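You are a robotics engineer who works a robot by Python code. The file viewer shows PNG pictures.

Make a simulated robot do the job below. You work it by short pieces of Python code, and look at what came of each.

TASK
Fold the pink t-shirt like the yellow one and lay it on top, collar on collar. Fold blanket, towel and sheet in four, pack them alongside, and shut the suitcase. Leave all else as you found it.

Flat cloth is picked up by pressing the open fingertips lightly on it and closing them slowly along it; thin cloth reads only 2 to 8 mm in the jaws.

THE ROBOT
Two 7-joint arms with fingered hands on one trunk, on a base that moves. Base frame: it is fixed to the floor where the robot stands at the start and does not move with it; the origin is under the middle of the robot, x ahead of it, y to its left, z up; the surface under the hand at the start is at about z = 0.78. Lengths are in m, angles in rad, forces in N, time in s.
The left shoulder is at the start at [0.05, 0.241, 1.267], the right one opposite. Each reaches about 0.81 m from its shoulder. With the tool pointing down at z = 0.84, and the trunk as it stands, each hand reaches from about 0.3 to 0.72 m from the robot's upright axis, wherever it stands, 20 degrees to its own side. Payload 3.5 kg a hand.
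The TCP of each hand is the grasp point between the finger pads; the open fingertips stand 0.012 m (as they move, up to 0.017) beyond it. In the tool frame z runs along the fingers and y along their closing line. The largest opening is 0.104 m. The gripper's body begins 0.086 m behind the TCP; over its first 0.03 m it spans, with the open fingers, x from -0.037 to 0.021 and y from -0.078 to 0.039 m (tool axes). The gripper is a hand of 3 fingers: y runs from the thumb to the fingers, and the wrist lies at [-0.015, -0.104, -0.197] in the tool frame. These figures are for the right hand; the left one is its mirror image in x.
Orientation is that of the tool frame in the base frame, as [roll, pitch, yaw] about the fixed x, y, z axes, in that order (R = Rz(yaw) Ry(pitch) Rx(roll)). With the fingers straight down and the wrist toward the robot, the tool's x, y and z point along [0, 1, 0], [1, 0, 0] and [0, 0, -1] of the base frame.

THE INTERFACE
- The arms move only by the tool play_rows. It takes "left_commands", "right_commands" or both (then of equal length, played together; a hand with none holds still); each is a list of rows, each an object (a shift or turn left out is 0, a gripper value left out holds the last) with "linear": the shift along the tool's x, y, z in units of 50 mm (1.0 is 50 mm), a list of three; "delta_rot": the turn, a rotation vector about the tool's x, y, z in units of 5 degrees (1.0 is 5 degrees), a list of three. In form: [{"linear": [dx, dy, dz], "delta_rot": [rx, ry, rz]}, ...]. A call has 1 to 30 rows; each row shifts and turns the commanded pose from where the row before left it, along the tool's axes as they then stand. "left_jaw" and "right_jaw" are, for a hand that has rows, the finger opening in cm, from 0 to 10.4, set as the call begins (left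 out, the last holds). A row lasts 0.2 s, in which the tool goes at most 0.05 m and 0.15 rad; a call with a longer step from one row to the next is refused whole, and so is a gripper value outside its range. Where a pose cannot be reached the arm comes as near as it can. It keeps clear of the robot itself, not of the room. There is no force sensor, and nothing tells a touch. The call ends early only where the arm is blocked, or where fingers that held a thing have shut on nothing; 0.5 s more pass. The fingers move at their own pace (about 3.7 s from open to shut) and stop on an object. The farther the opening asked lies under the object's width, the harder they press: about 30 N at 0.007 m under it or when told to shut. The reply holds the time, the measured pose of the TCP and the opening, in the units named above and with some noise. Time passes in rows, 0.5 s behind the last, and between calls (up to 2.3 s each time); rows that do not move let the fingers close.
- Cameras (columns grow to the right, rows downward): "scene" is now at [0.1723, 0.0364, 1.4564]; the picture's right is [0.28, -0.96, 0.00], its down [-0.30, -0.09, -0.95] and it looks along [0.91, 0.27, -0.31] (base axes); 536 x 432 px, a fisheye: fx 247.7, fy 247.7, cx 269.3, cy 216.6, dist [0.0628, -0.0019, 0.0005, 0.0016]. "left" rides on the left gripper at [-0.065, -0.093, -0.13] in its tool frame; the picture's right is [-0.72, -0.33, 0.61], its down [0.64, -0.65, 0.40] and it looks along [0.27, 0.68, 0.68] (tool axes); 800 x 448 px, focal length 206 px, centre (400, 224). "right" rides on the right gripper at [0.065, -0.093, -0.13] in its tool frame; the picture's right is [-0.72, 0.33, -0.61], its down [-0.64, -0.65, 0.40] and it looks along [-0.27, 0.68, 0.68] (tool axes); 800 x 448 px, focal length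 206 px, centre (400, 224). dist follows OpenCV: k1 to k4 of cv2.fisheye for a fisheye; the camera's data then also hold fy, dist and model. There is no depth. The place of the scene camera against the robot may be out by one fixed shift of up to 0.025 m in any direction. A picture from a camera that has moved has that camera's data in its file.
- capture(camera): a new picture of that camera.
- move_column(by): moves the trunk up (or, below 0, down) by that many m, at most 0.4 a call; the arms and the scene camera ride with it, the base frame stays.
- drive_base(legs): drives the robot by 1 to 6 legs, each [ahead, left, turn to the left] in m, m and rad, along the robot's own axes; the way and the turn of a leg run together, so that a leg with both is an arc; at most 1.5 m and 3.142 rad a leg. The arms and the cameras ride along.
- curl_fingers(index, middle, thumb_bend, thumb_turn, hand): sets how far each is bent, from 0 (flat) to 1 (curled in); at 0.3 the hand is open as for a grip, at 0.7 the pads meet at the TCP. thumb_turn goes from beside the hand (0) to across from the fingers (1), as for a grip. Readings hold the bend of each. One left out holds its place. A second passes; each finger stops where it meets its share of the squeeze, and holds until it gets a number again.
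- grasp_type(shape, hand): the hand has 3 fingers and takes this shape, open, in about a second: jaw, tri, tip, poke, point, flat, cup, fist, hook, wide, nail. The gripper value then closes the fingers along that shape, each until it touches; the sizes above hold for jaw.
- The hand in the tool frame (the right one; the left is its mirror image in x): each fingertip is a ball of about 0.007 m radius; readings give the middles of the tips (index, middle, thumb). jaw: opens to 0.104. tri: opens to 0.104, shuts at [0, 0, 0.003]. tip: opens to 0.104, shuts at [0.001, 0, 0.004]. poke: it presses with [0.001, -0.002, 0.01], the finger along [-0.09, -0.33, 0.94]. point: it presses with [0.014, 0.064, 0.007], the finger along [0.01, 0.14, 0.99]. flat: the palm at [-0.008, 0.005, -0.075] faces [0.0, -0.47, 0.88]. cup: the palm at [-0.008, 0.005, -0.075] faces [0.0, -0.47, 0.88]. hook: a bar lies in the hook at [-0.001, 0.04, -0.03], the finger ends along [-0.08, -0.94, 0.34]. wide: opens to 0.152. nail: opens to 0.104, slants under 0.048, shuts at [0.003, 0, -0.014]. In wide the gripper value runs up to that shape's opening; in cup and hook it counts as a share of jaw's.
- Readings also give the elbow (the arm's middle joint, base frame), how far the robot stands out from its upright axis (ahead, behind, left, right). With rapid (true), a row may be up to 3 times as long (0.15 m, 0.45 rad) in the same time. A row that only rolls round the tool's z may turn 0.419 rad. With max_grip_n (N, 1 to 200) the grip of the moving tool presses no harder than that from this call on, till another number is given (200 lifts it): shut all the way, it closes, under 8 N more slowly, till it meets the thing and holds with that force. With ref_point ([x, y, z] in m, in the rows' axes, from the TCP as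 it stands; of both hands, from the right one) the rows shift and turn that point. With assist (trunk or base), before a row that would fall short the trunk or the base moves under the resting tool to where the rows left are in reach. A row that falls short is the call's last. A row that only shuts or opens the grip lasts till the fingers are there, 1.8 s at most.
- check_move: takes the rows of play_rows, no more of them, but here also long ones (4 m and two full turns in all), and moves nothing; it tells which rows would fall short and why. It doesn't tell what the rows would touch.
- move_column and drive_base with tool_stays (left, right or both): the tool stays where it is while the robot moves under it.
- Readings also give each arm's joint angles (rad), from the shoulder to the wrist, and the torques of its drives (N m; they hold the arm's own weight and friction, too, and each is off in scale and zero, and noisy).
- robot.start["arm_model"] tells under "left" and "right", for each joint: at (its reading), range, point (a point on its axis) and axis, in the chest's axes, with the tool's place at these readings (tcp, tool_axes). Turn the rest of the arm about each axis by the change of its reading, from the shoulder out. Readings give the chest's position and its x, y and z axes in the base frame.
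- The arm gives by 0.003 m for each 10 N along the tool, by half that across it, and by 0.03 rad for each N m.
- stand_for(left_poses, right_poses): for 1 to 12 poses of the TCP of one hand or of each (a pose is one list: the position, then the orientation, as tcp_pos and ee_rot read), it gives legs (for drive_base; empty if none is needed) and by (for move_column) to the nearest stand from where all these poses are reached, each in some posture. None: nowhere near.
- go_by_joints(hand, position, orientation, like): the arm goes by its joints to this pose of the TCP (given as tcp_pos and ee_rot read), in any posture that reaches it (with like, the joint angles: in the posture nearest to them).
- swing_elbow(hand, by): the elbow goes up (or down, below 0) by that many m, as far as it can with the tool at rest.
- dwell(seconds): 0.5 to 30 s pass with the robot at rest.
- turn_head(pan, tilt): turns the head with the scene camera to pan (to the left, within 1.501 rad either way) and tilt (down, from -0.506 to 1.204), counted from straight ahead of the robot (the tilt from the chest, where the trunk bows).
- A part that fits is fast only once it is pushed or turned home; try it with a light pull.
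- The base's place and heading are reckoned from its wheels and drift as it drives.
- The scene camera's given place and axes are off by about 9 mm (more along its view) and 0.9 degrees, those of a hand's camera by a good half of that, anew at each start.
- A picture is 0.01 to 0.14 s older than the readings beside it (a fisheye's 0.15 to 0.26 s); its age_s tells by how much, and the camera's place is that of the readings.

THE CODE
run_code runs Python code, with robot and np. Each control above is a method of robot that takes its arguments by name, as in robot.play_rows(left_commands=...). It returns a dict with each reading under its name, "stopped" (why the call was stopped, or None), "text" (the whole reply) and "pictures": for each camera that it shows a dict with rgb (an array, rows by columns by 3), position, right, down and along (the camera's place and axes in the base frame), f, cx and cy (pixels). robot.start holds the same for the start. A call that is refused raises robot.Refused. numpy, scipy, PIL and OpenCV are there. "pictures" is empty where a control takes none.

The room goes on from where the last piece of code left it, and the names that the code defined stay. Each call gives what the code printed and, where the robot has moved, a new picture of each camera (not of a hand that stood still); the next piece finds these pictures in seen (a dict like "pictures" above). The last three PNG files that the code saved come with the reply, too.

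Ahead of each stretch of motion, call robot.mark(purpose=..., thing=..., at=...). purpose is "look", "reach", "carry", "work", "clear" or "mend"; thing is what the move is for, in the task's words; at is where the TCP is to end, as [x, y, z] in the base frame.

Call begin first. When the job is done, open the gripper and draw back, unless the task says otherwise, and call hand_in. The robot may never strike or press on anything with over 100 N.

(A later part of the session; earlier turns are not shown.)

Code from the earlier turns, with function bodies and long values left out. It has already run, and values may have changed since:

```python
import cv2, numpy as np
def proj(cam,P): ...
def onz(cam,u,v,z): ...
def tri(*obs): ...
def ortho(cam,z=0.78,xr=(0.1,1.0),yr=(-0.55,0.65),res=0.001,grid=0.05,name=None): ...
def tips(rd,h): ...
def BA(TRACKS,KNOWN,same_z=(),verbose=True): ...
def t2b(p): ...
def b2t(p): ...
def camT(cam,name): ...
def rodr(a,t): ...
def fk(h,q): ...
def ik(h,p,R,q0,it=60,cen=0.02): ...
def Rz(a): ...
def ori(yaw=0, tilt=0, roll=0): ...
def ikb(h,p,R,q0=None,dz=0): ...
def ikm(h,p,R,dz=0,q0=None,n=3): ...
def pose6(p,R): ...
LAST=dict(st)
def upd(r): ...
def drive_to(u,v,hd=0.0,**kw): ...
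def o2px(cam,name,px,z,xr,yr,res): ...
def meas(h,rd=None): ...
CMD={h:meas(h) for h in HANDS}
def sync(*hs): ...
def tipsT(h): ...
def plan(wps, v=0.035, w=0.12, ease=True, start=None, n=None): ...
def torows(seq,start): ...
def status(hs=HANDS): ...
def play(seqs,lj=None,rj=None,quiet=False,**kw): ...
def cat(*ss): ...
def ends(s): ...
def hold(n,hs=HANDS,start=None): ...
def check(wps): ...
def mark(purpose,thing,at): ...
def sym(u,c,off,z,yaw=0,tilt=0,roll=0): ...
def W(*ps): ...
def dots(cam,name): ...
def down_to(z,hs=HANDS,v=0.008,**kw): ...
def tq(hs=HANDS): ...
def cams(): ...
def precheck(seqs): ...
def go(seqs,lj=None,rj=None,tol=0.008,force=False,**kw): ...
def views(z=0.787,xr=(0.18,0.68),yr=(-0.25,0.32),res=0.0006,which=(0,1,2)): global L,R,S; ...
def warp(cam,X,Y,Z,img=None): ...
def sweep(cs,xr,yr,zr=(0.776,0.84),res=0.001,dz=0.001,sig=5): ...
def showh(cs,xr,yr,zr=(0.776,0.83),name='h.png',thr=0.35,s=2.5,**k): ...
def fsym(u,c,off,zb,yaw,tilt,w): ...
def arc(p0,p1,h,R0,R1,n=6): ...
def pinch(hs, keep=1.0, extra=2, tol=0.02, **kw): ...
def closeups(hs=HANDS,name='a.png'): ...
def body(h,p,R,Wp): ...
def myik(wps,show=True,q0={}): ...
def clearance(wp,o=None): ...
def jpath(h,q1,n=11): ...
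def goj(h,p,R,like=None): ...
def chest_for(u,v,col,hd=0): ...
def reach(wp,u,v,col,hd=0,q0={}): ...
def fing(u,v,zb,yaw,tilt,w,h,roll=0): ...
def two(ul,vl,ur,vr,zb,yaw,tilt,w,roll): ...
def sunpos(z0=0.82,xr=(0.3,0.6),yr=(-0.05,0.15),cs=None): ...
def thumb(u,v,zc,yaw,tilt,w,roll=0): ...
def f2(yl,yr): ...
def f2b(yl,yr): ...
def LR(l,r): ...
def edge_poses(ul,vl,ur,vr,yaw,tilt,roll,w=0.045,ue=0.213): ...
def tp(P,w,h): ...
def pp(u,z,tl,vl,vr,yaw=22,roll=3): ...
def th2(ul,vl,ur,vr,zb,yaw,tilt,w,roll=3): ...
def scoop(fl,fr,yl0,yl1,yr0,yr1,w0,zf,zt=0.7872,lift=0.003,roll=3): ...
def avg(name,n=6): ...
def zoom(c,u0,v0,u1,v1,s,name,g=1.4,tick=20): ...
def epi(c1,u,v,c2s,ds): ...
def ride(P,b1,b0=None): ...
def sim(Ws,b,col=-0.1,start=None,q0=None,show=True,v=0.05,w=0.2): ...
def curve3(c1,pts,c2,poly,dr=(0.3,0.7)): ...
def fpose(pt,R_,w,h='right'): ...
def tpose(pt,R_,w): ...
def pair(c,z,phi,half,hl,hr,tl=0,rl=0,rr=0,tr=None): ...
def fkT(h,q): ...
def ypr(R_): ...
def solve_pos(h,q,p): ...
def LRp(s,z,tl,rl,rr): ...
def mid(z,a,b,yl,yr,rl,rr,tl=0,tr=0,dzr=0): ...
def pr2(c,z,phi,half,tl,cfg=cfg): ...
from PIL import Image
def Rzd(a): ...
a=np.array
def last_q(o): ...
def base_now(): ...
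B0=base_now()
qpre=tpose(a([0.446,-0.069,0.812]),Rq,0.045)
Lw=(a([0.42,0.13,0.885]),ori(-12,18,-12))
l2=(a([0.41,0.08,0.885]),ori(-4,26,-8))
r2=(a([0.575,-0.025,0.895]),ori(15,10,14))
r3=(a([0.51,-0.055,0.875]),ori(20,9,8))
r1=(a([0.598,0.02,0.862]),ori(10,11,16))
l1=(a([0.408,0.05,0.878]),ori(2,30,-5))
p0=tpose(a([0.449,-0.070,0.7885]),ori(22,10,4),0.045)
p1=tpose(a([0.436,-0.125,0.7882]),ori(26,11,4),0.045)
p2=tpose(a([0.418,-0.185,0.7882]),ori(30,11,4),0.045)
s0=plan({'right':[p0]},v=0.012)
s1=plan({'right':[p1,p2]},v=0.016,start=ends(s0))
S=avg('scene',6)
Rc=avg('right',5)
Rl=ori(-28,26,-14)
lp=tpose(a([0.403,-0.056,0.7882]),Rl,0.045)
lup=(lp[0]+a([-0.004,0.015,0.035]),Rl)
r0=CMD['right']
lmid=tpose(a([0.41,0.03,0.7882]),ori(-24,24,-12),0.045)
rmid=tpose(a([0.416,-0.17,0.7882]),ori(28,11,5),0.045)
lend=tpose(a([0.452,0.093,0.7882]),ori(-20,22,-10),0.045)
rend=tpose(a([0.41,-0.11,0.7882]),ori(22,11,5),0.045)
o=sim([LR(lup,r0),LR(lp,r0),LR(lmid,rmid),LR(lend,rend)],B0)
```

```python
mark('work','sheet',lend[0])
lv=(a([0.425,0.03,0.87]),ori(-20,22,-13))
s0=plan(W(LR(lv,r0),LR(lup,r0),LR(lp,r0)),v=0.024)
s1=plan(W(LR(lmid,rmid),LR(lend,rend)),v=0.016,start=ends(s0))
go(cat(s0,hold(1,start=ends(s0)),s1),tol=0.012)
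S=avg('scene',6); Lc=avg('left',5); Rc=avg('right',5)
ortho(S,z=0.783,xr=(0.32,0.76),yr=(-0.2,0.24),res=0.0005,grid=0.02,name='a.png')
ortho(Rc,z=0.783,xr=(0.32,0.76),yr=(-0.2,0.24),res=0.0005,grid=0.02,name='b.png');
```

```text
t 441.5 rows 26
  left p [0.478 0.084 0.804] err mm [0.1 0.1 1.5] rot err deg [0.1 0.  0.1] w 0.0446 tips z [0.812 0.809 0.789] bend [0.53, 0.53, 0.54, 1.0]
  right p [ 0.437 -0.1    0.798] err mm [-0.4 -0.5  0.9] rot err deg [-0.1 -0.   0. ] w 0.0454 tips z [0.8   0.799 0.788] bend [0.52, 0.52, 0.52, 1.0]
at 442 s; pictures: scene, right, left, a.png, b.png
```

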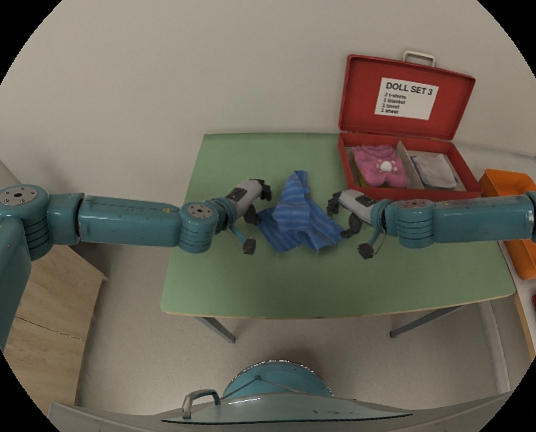

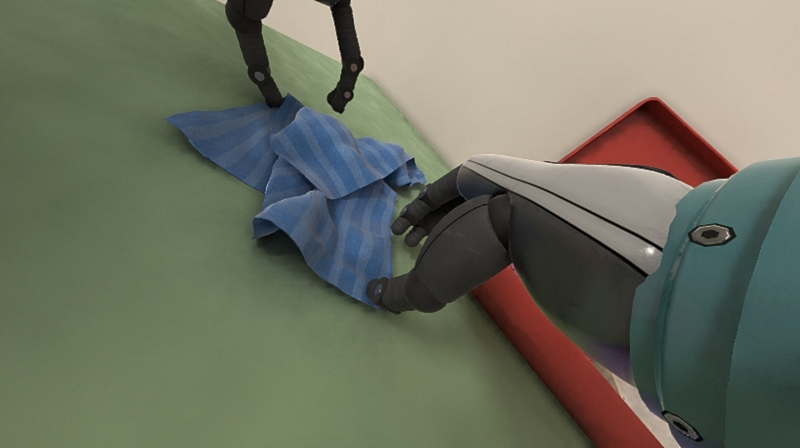

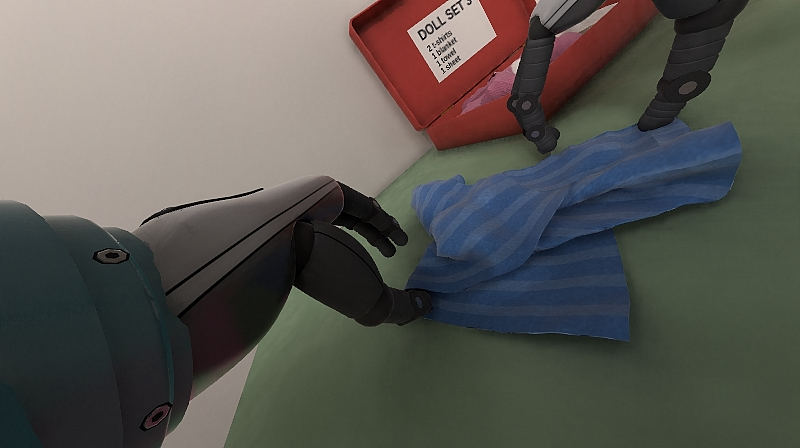

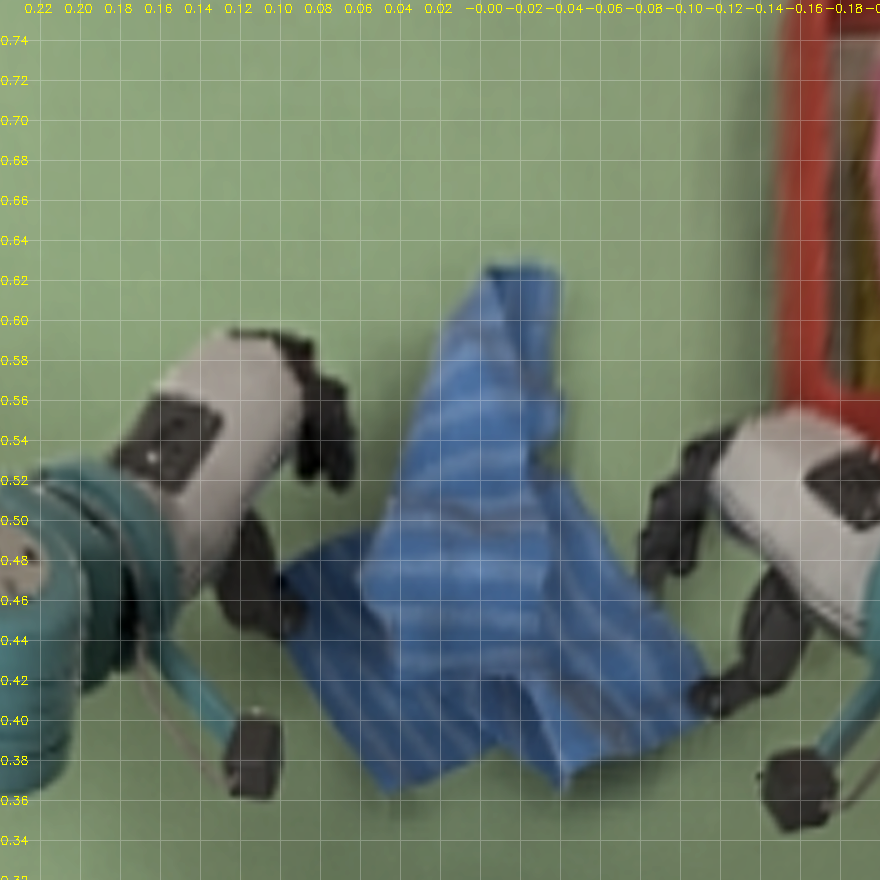

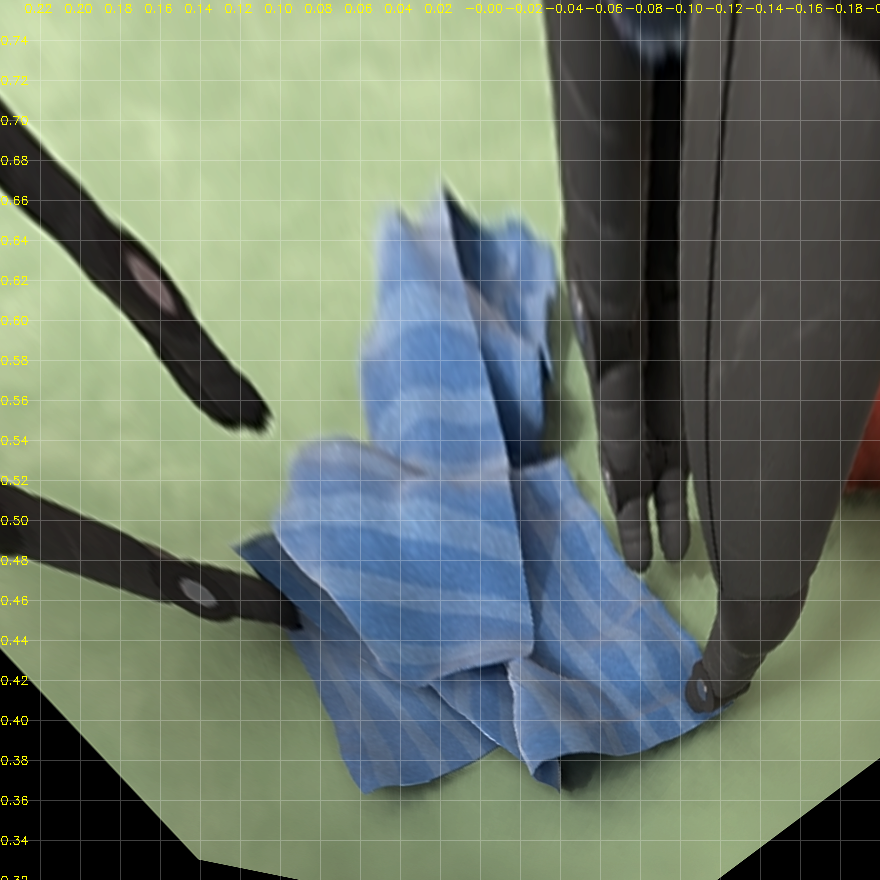

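```python
print('M',tri((Lc,629,342),(Rc,166,120)),'Q',onz(Rc,382,311,0.782))
ortho(Lc,z=0.783,xr=(0.32,0.56),yr=(-0.14,0.14),res=0.0004,grid=0.02,name='a.png')
def lvl(pt,yaw,roll,h,w=0.045):
    # pose with the thumb centre at pt, the tilt chosen so that thumb and lower finger stand level
    best=None
    for t in np.arange(-10,10,0.25):
        P=tpose(a(pt),ori(yaw,t,roll),w); T_=tp(P,w,h)
        e=abs((0.65*min(T_[0][2],T_[1][2])+0.35*max(T_[0][2],T_[1][2]))-T_[2][2])
        if best is None or e<best[0]: best=(e,P,t)
    return best[1]
lP=lvl([0.378,0.046,0.7878],22,-8,'left'); rP=lvl([0.41,-0.11,0.7878],44,8,'right')
print(lP[0],tp(lP,0.045,'left')); print(rP[0],tp(rP,0.045,'right'))
l0=CMD['left']; r0=CMD['right']
lu=(l0[0]+a([-0.012,0.0,0.028]),ori(-12,18,-10)); lv=(lP[0]+a([0.005,0.006,0.028]),ori(16,3,-8))
rm1=tpose(a([0.41,-0.11,0.7882]),ori(28,9,6),0.045); rm2=tpose(a([0.41,-0.11,0.7882]),ori(41,4,8),0.045)
o=sim([LR(lu,rm1),LR(lv,rm2),LR(lP,rP)],B0); print(last_q(o))
```

```text
M (array([0.36 , 0.048, 0.789]), [0.0006, 0.0006]) Q [ 0.407 -0.124  0.782]
[0.407 0.058 0.792] [array([0.436, 0.063, 0.79 ]), array([0.43 , 0.079, 0.787]), array([0.379, 0.046, 0.788])]
[ 0.433 -0.089  0.792] [array([ 0.449, -0.064,  0.79 ]), array([ 0.461, -0.076,  0.787]), array([ 0.41 , -0.11 ,  0.788])]
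   l 61 60 60 52 45
   r 44 37 34 33 34
   c 13 11 10  8  6
{'left': array([ 1.38,  0.22, -1.81,  1.76,  0.51, -1.55,  2.14]), 'right': array([ 1.74,  0.69, -2.22,  1.69,  1.28, -0.25,  0.48])}
at 442 s; pictures: a.png
```

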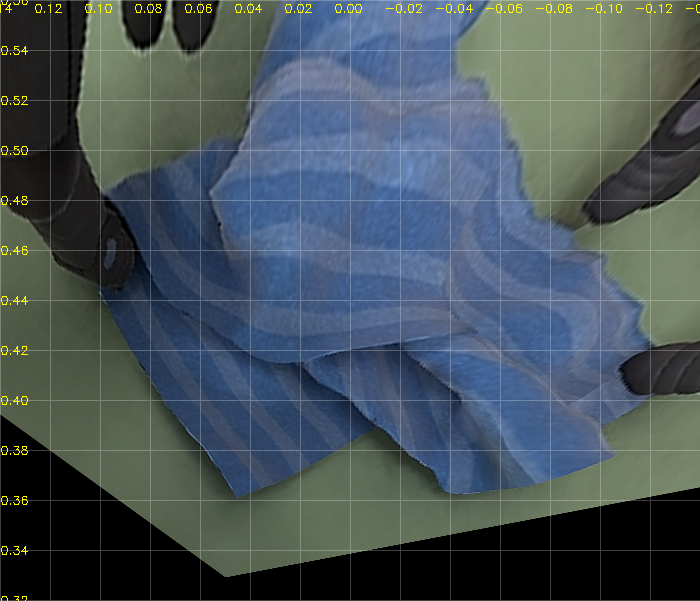

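```python
mark('reach','sheet corners',lP[0])
rm1=tpose(a([0.41,-0.11,0.7882]),ori(30,13,6),0.045); rm2=tpose(a([0.41,-0.11,0.7882]),ori(43,10,8),0.045)
s0=plan(W(LR(lu,rm1),LR(lv,rm2),LR(lP,rP)),v=0.018,w=0.1)
go(s0,tol=0.012)
S=avg('scene',3); Lc=avg('left',3); Rc=avg('right',3)
zoom(Lc,300,160,620,400,3.5,'l.png',1.8,20); zoom(Rc,220,130,480,340,4,'r.png',1.8,20)
print(LAST['right_joint angles'],LAST['left_joint angles'])
```

```text
t 444.4 rows 12
  left p [0.407 0.058 0.793] err mm [ 0.2 -0.2  1.9] rot err deg [-0.3 -0.1  0.1] w 0.0439 tips z [0.791 0.789 0.79 ] bend [0.53, 0.53, 0.54, 1.0]
  right p [ 0.433 -0.089  0.793] err mm [0.5 0.2 1.4] rot err deg [-0.1 -0.1  0. ] w 0.045 tips z [0.79  0.788 0.789] bend [0.52, 0.53, 0.53, 1.0]
[1.918, 0.557, -2.524, 1.721, 0.468, -0.077, 1.477] [1.381, 0.225, -1.813, 1.778, 0.504, -1.562, 2.152]
at 444 s; pictures: scene, right, left, l.png, r.png
```

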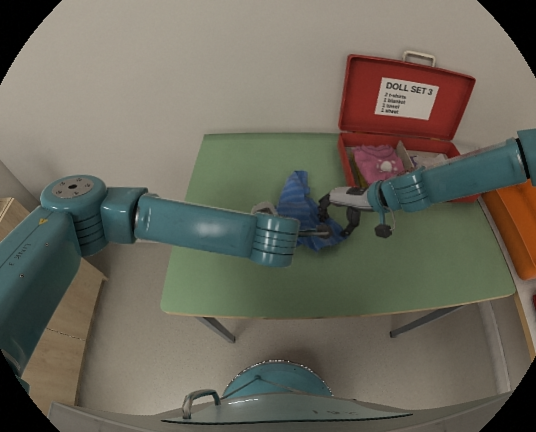

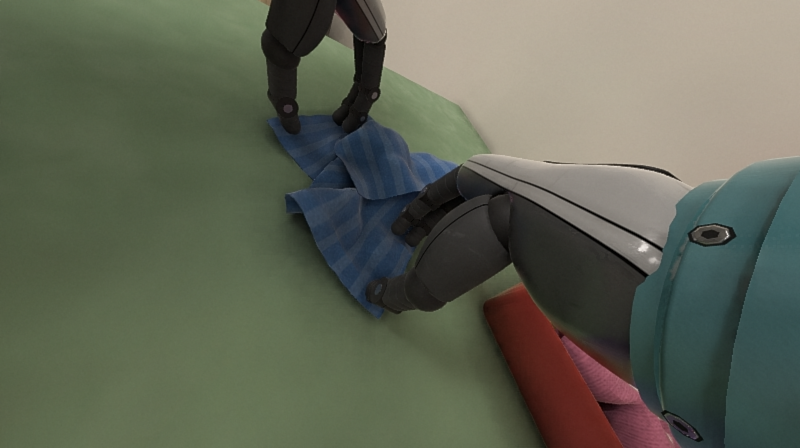

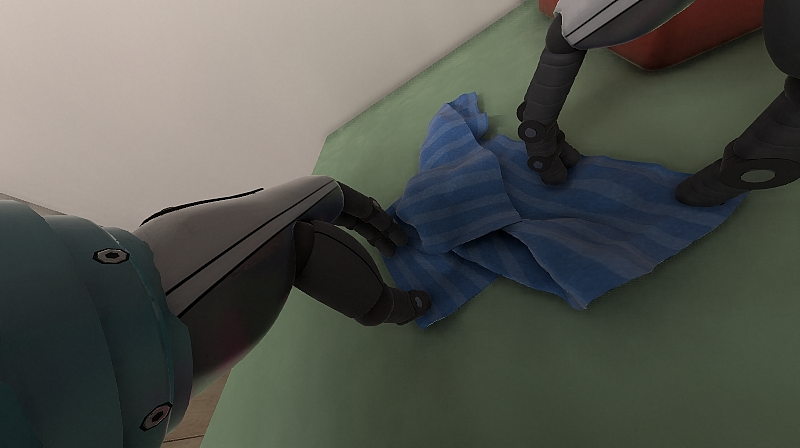

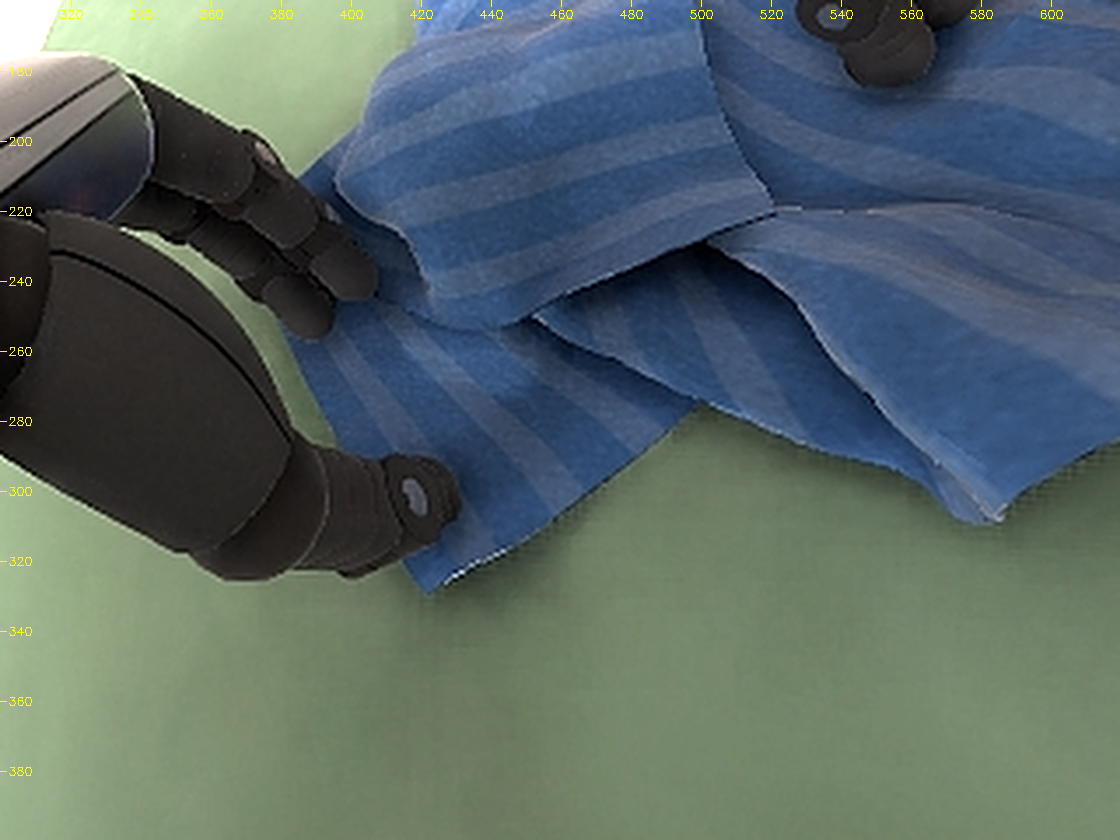

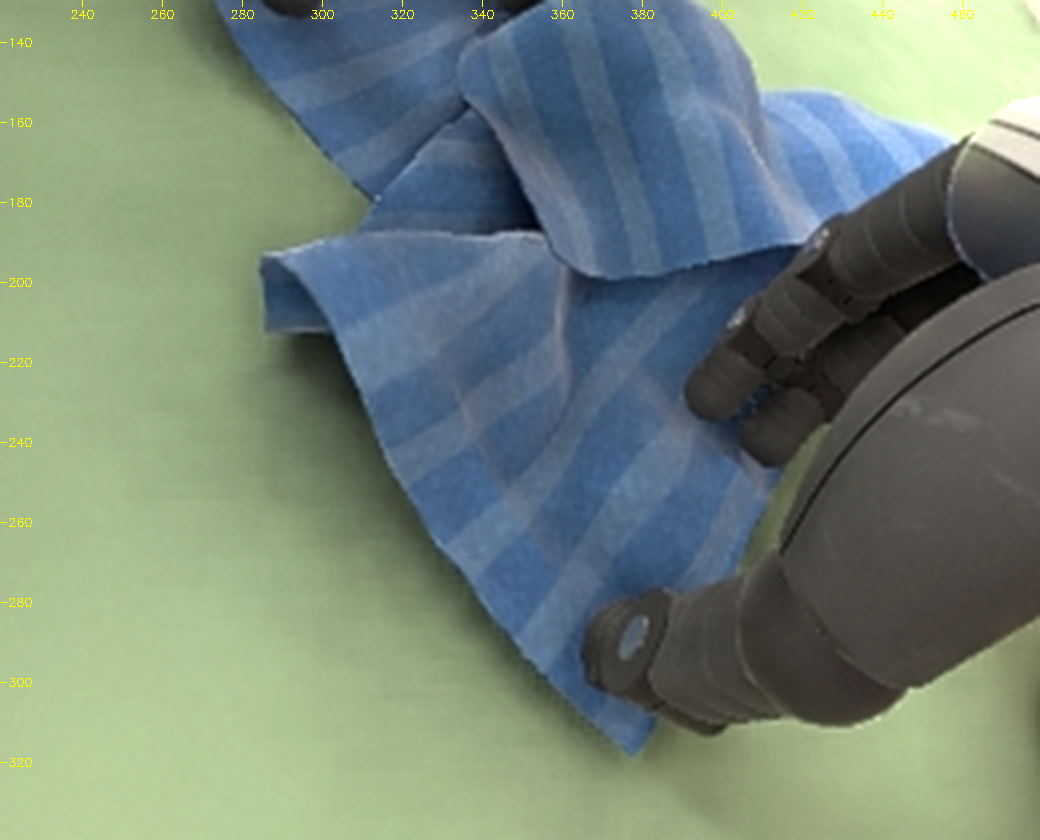

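```python
Lc=avg('left',10); Rc=avg('right',10)
zoom(Lc,375,190,465,270,12,'l.png',2.6,10); zoom(Rc,305,90,395,170,12,'r.png',2.2,10)
for p in tipsT('left'): print(p,proj(Lc,p),proj(Lc,p-a([0,0,0.007])),proj(Rc,p-a([0,0,0.007])))
```

```text
[0.437 0.063 0.791] [400.598 237.225] [404.401 240.625] [346.875 132.784]
[0.43  0.079 0.789] [387.827 248.665] [391.856 251.719] [337.121 123.411]
[0.379 0.046 0.79 ] [420.783 297.543] [424.938 299.954] [292.449 133.137]
at 444 s; pictures: l.png, r.png
```

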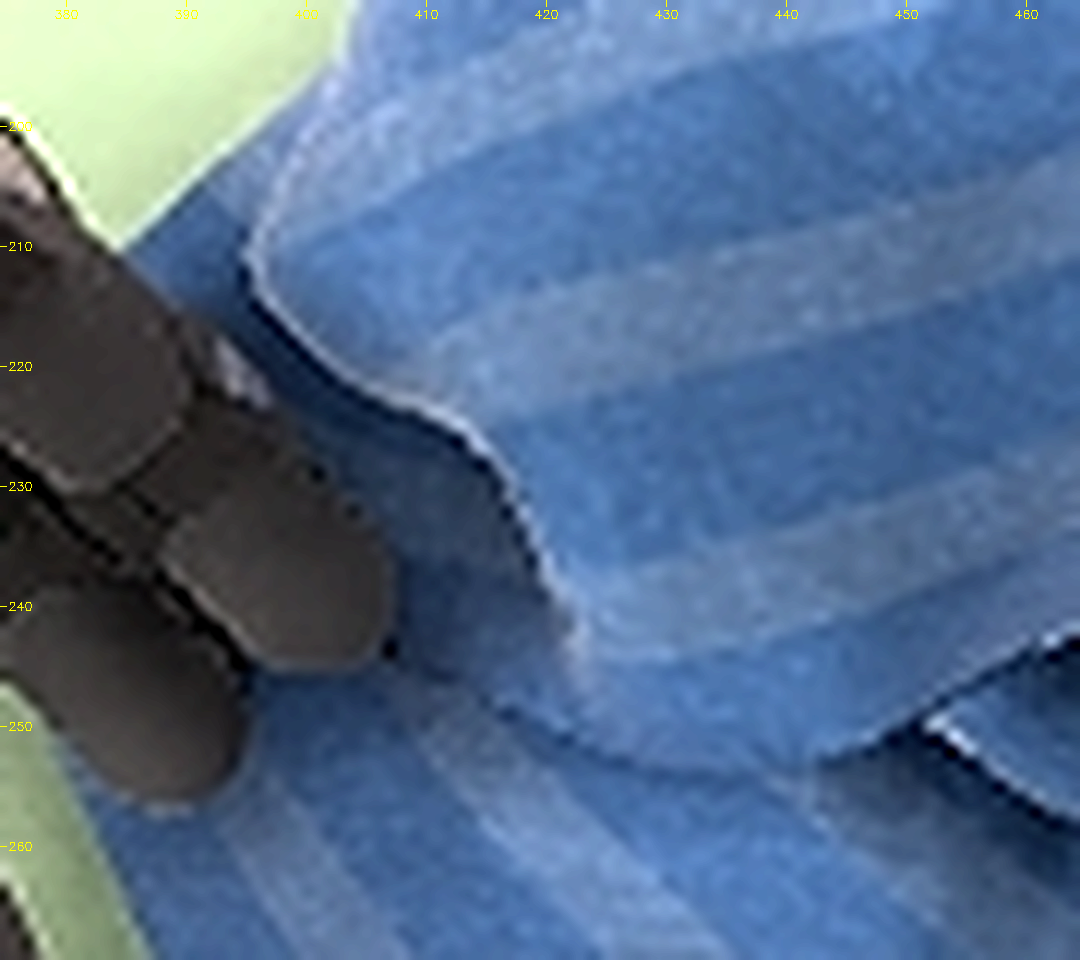

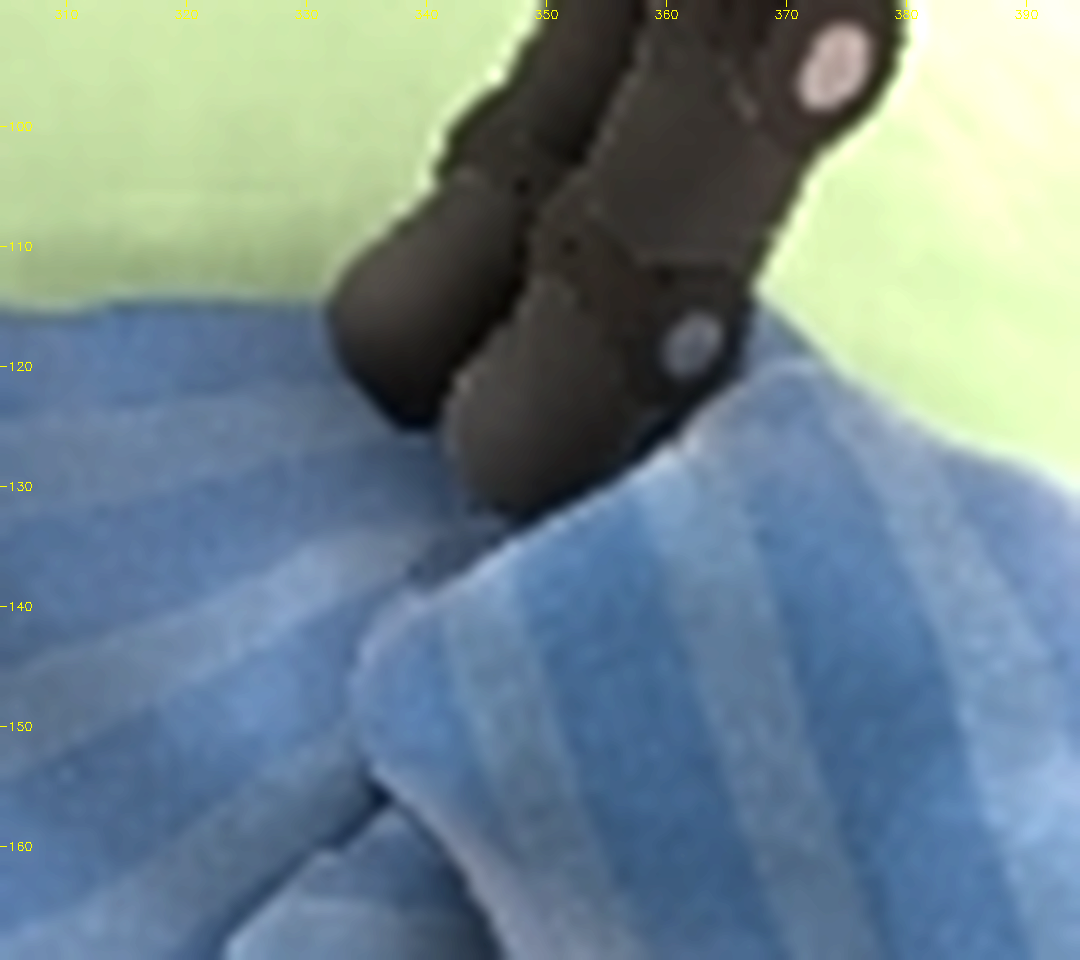

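```python
pinch(('left','right'),keep=0.0,max_grip_n=15)
print(LAST['left_fingertips'],LAST['right_fingertips'])
S=avg('scene',3); Lc=avg('left',4); Rc=avg('right',4)
zoom(Lc,330,160,620,360,4,'l.png',1.9,20); zoom(Rc,240,100,480,320,4.5,'r.png',1.9,20)
```

```text
t 448.8 rows 10
  left p [0.407 0.058 0.794] err mm [ 0.5 -0.4  2.2] rot err deg [-0.2 -0.3  0. ] w 0.0 tips z [0.792 0.789 0.79 ] bend [0.7, 0.71, 0.7, 1.0]
  right p [ 0.433 -0.089  0.793] err mm [0.2 0.2 1.8] rot err deg [-0.1 -0.1  0. ] w 0.0 tips z [0.791 0.788 0.79 ] bend [0.71, 0.71, 0.7, 1.0]
[[-0.0112, -0.0003, 0.003], [0.0115, 0.004, 0.0033], [-0.0008, -0.0114, 0.0038]] [[0.0029, 0.0014, 0.0031], [-0.0118, 0.0018, 0.0038], [-0.0006, -0.0071, 0.003]]
at 449 s; pictures: scene, right, left, l.png, r.png
```

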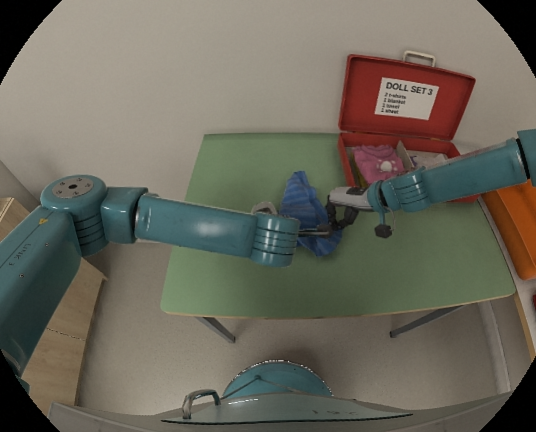

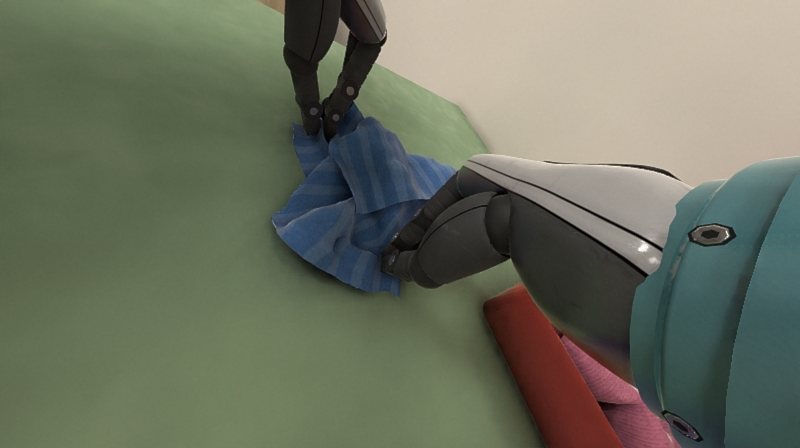

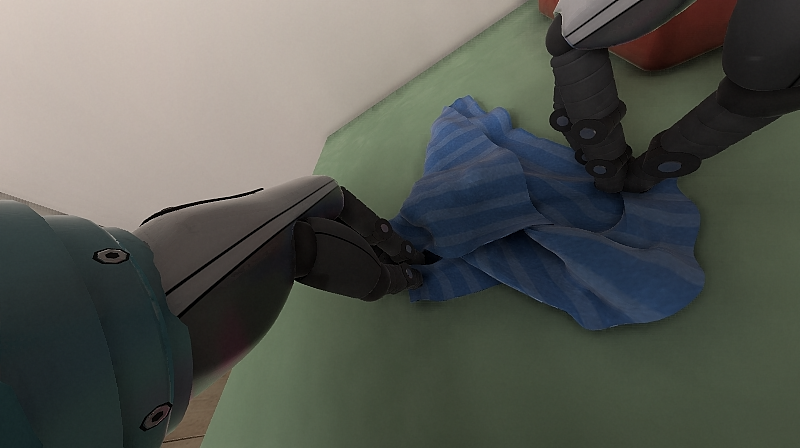

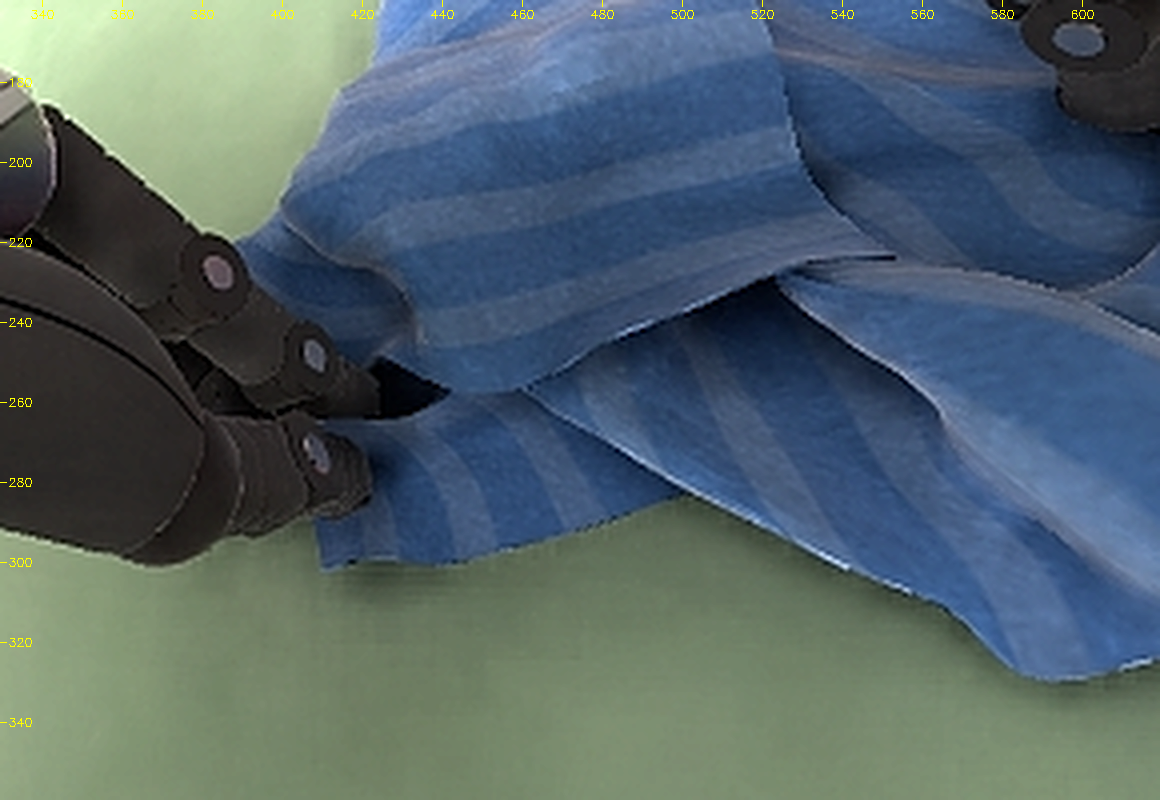

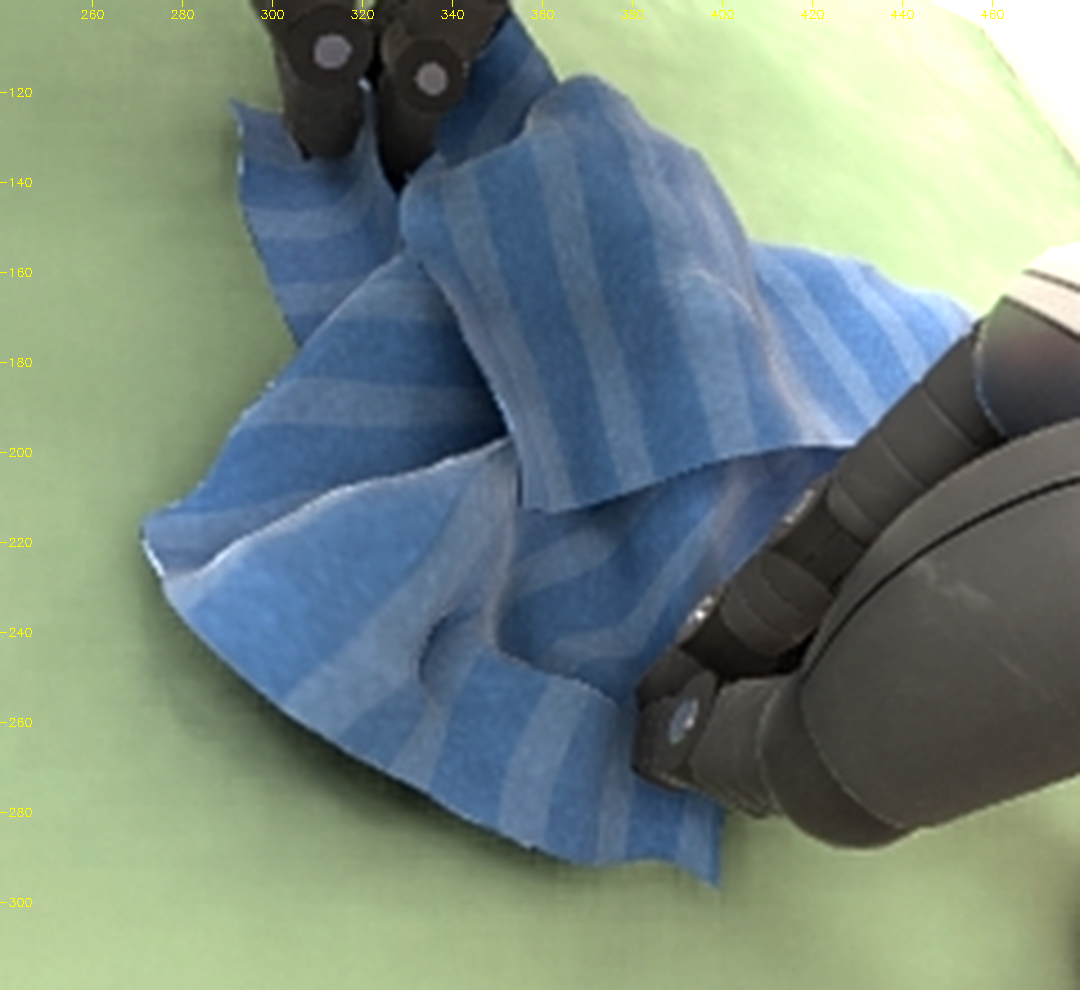

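```python
def PR(c,z,phi,half,yl=0,yr=18,tl=0,rl=-8,rr=8,tr=None):
    n=np.array([-np.sin(np.radians(phi)),np.cos(np.radians(phi))]); c=np.array(c,float)
    return LR((a([*(c+half*n),z]),ori(phi+yl,tl,rl)),(a([*(c-half*n),z]),ori(phi+yr,tl if tr is None else tr,rr)))
def dirv(phi): return np.array([np.cos(np.radians(phi)),np.sin(np.radians(phi))])
for P0,phi in [((0.40,0.09),-35),((0.42,0.07),-35),((0.42,0.10),-45),((0.40,0.06),-25)]:
    P0=a(P0); d=dirv(phi)
    ws_=[PR((0.425,-0.012),0.86,6,0.082,14,28),PR((0.43,0.02),0.97,-8,0.09,8,22),PR(P0+0.01*d,1.08,phi,0.093),PR(P0+0.02*d,1.02,phi,0.093,tl=3),PR(P0+0.17*d,0.90,phi,0.093,tl=15),PR(P0+0.04*d,0.80,phi,0.093)]
    print(P0,phi); o=sim(ws_,B0)
```

```text
[0.4  0.09] -35
   l 42 45 54 53 55 63 75 73 73 87 90 78 75 77 86 92
   r 33 42 47 39 33 32 36 32 29 33 41 34 34 34 36 38
   c  6  6  7  7  7  7  8  8  8  9  9  9  9  9  8  8
[0.42 0.07] -35
   l 42 45 53 53 59 71 84 84 84 96 80 67 62 65 76 91
   r 33 42 47 39 34 34 38 34 31 36 41 35 34 34 35 37
   c  6  6  7  7  7  7  8  8  8  9  9  9  9  9  8  8
[0.42 0.1 ] -45
   l 42 45 53 53 58 69 83 83 93 98 94 78 63 58 61 73 90
   r 33 42 47 39 34 35 41 43 44 41 41 39 34 34 35 37 40
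   c  6  6  7  7  7  7  7  8  8  8  9  9  9  9  9  8  8
[0.4  0.06] -25
   l 42 45 54 53 54 59 65 60 64 81 88 79 76 78 87 90
   r 33 41 48 40 34 31 31 25 25 35 44 41 39 39 39 39
   c  6  6  7  7  7  8  8  8  8  9  9  9  9  9  8  8
at 449 s; pictures: none, as the robot has not moved
```

```python
P0=a([0.42,0.09]); phi=-45; d=dirv(phi)
ws_=[PR((0.425,-0.012),0.86,6,0.083,14,28),PR((0.435,0.02),0.97,-8,0.092,8,22),PR((0.435,0.05),1.06,-26,0.094,3,19),PR(P0+0.005*d,1.085,phi,0.094)]
mark('work','sheet',ws_[-1]['right'][0])
seq=plan(W(*ws_),v=0.028,w=0.1)
go(cat(seq,hold(1,start=ends(seq))))
print(LAST['left_fingertips'],LAST['right_fingertips'],LAST['right_joint angles'])
```

```text
t 452.9 rows 19
  left p [0.49  0.153 1.085] err mm [ 0.   0.  -0.5] rot err deg [-0.  -0.   0.2] w 0.0 tips z [1.082 1.078 1.081] bend [0.71, 0.7, 0.7, 1.0]
  right p [0.357 0.02  1.084] err mm [ 0.2 -0.1 -0.8] rot err deg [-0.1 -0.2  0.1] w 0.0 tips z [1.082 1.079 1.081] bend [0.71, 0.71, 0.7, 1.0]
[[-0.0041, -0.0011, 0.0027], [0.0109, 0.0059, 0.0054], [0.0062, -0.0066, 0.0026]] [[0.0038, 0.0001, 0.0032], [-0.0118, 0.0018, 0.0038], [-0.0006, -0.0071, 0.003]] [2.505, 0.216, -1.895, 2.065, 1.595, -1.419, 2.279]
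at 453 s; pictures: scene, right, left
```

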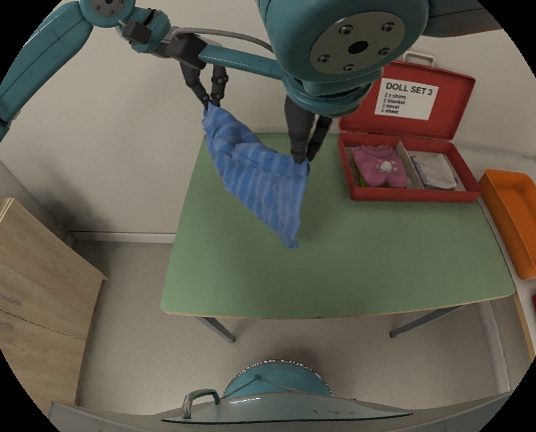

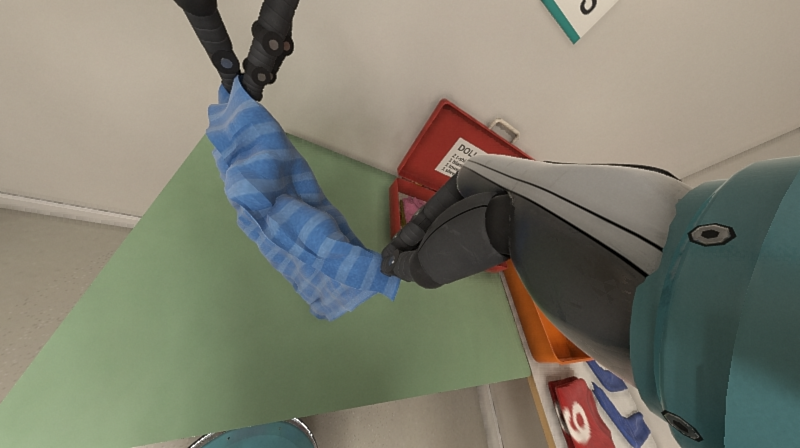

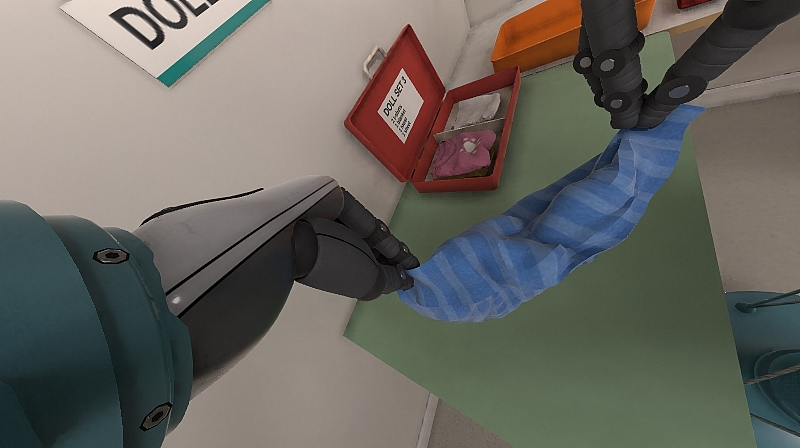

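```python
S=avg('scene',4); S=avg('scene',6); Lc=avg('left',4); Rc=avg('right',4)
zoom(S,190,90,325,255,6.5,'s.png',1.7,10)
zoom(Lc,385,90,720,335,3.8,'l.png',1.6,20); zoom(Rc,190,60,420,335,4,'r.png',1.6,20)
```

```text
at 453 s; pictures: s.png, l.png, r.png
```

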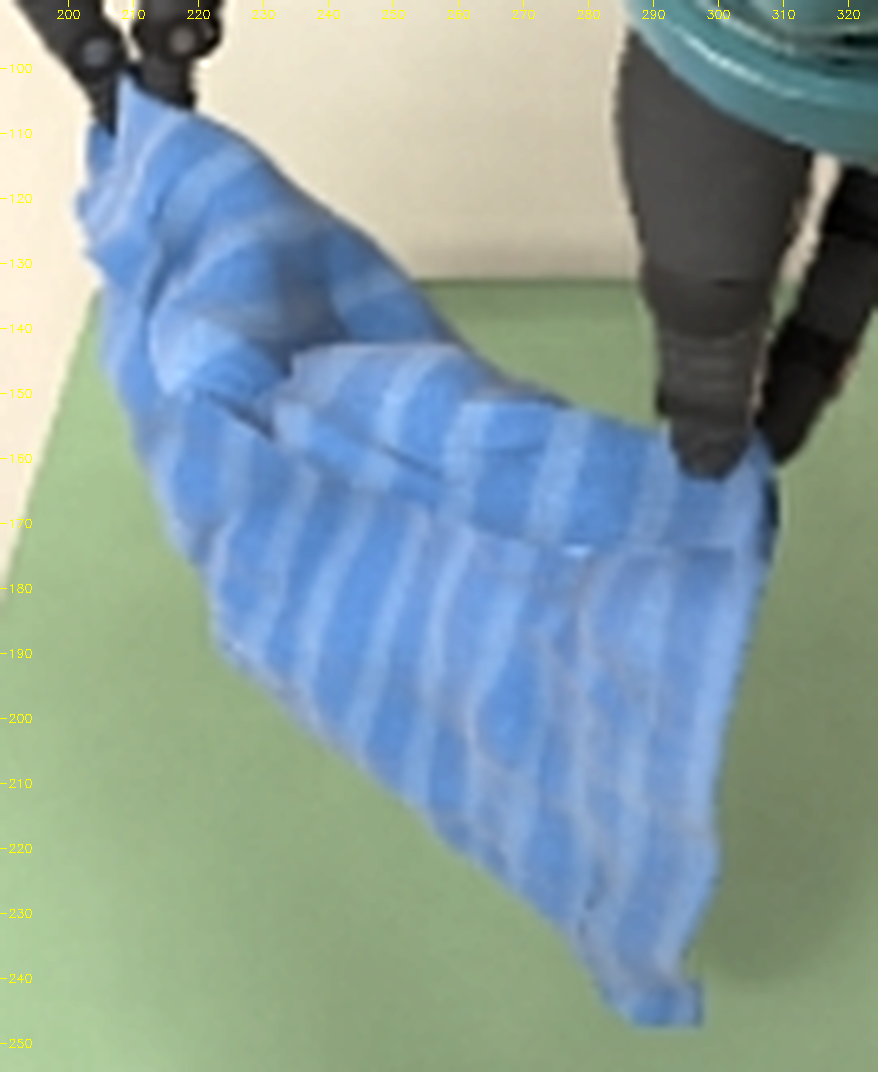

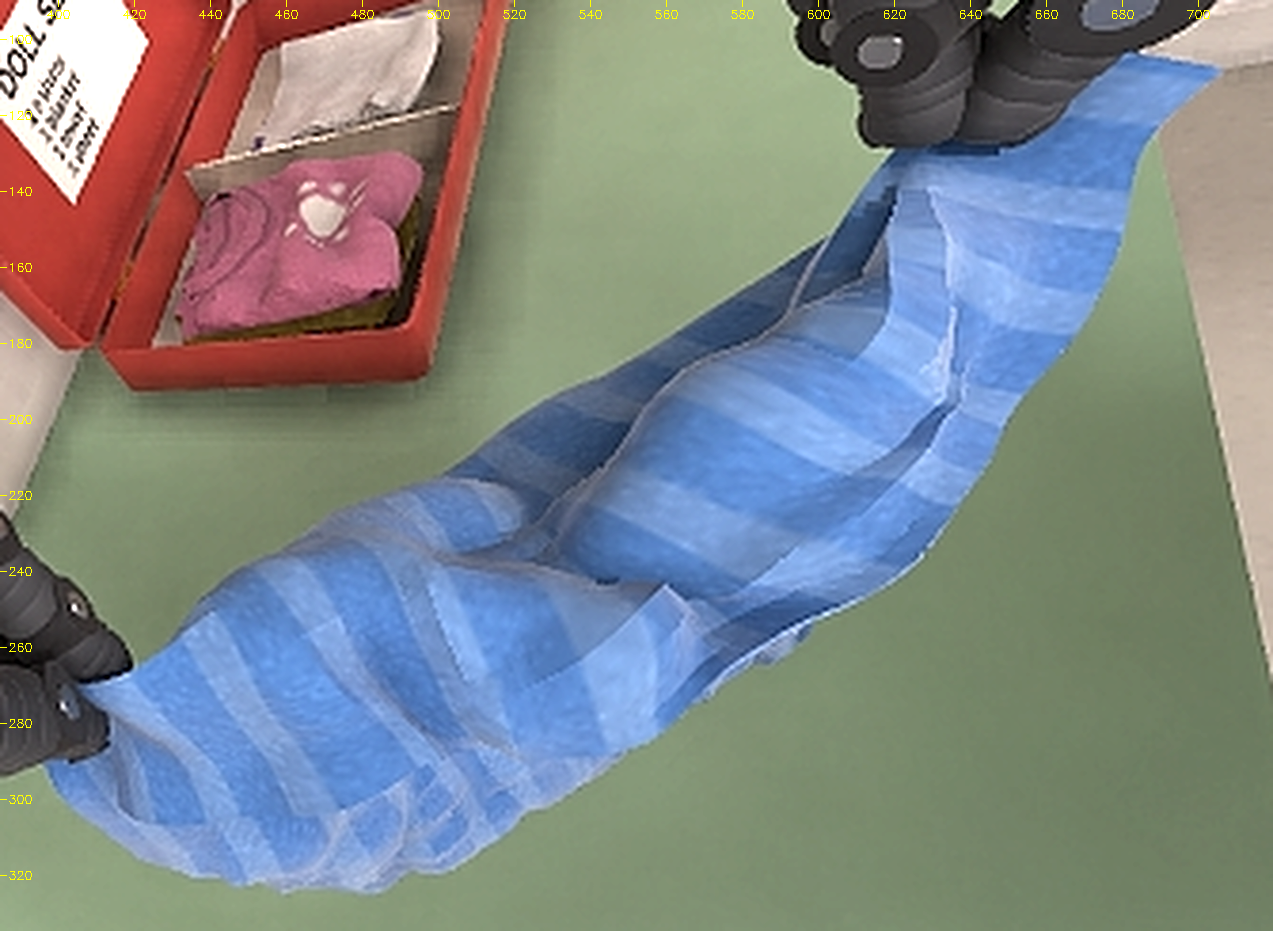

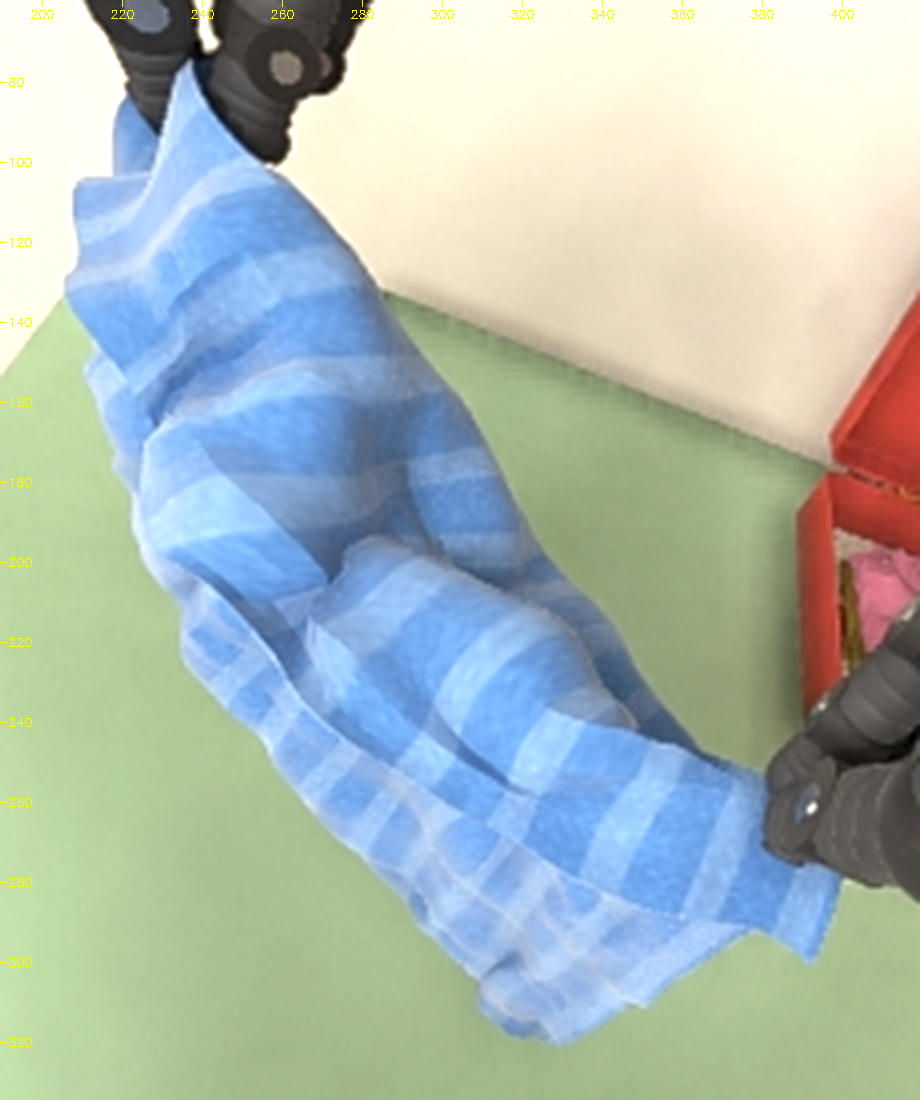

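```python
print('N',tri((S,223,188),(Rc,236,223)),'T',tri((S,297,247),(Rc,330,320)), tri((S,288,247),(Rc,320,319)))
print('Qtip',tri((Lc,705,108),(Rc,393,300)))
def planeview(cam,c,phi,off=0.0,hw=0.17,z0=0.78,z1=1.12,res=0.0005):
    n=a([-np.sin(np.radians(phi)),np.cos(np.radians(phi)),0]); dd_=a([*dirv(phi),0])
    s_=np.arange(hw,-hw,-res); zz=np.arange(z1,z0,-res)
    P=a([c[0],c[1],0])+off*dd_+s_[None,:,None]*n+zz[:,None,None]*a([0,0,1.0])
    uv=proj(cam,P.reshape(-1,3)).reshape(len(zz),len(s_),2).astype('float32')
    im=cv2.remap(cam['rgb'],np.nan_to_num(uv[...,0],nan=-1),np.nan_to_num(uv[...,1],nan=-1),cv2.INTER_CUBIC)
    im=np.clip(im*1.6,0,255).astype('uint8')
    for k in np.arange(-0.16,0.161,0.04):
        x=int((hw-k)/res); cv2.line(im,(x,0),(x,12),(255,255,0),1); cv2.putText(im,'%.2f'%k,(x-14,24),0,0.4,(255,255,0),1)
    for z in np.arange(0.8,z1,0.04):
        y=int((z1-z)/res); cv2.line(im,(0,y),(12,y),(255,255,0),1); cv2.putText(im,'%.2f'%z,(14,y+4),0,0.4,(255,255,0),1)
    return im
cc=(CMD['left'][0]+CMD['right'][0])/2
Image.fromarray(planeview(S,cc,phi,0.0)).save('a.png')
```

```text
N (array([0.456, 0.162, 0.901]), [0.0006, 0.0006]) T (array([0.342, 0.009, 0.852]), [0.0009, 0.0009]) (array([0.343, 0.026, 0.852]), [0.0021, 0.0021])
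Qtip (array([0.324, 0.019, 1.074]), [0.0004, 0.0004])
at 453 s; pictures: a.png
```

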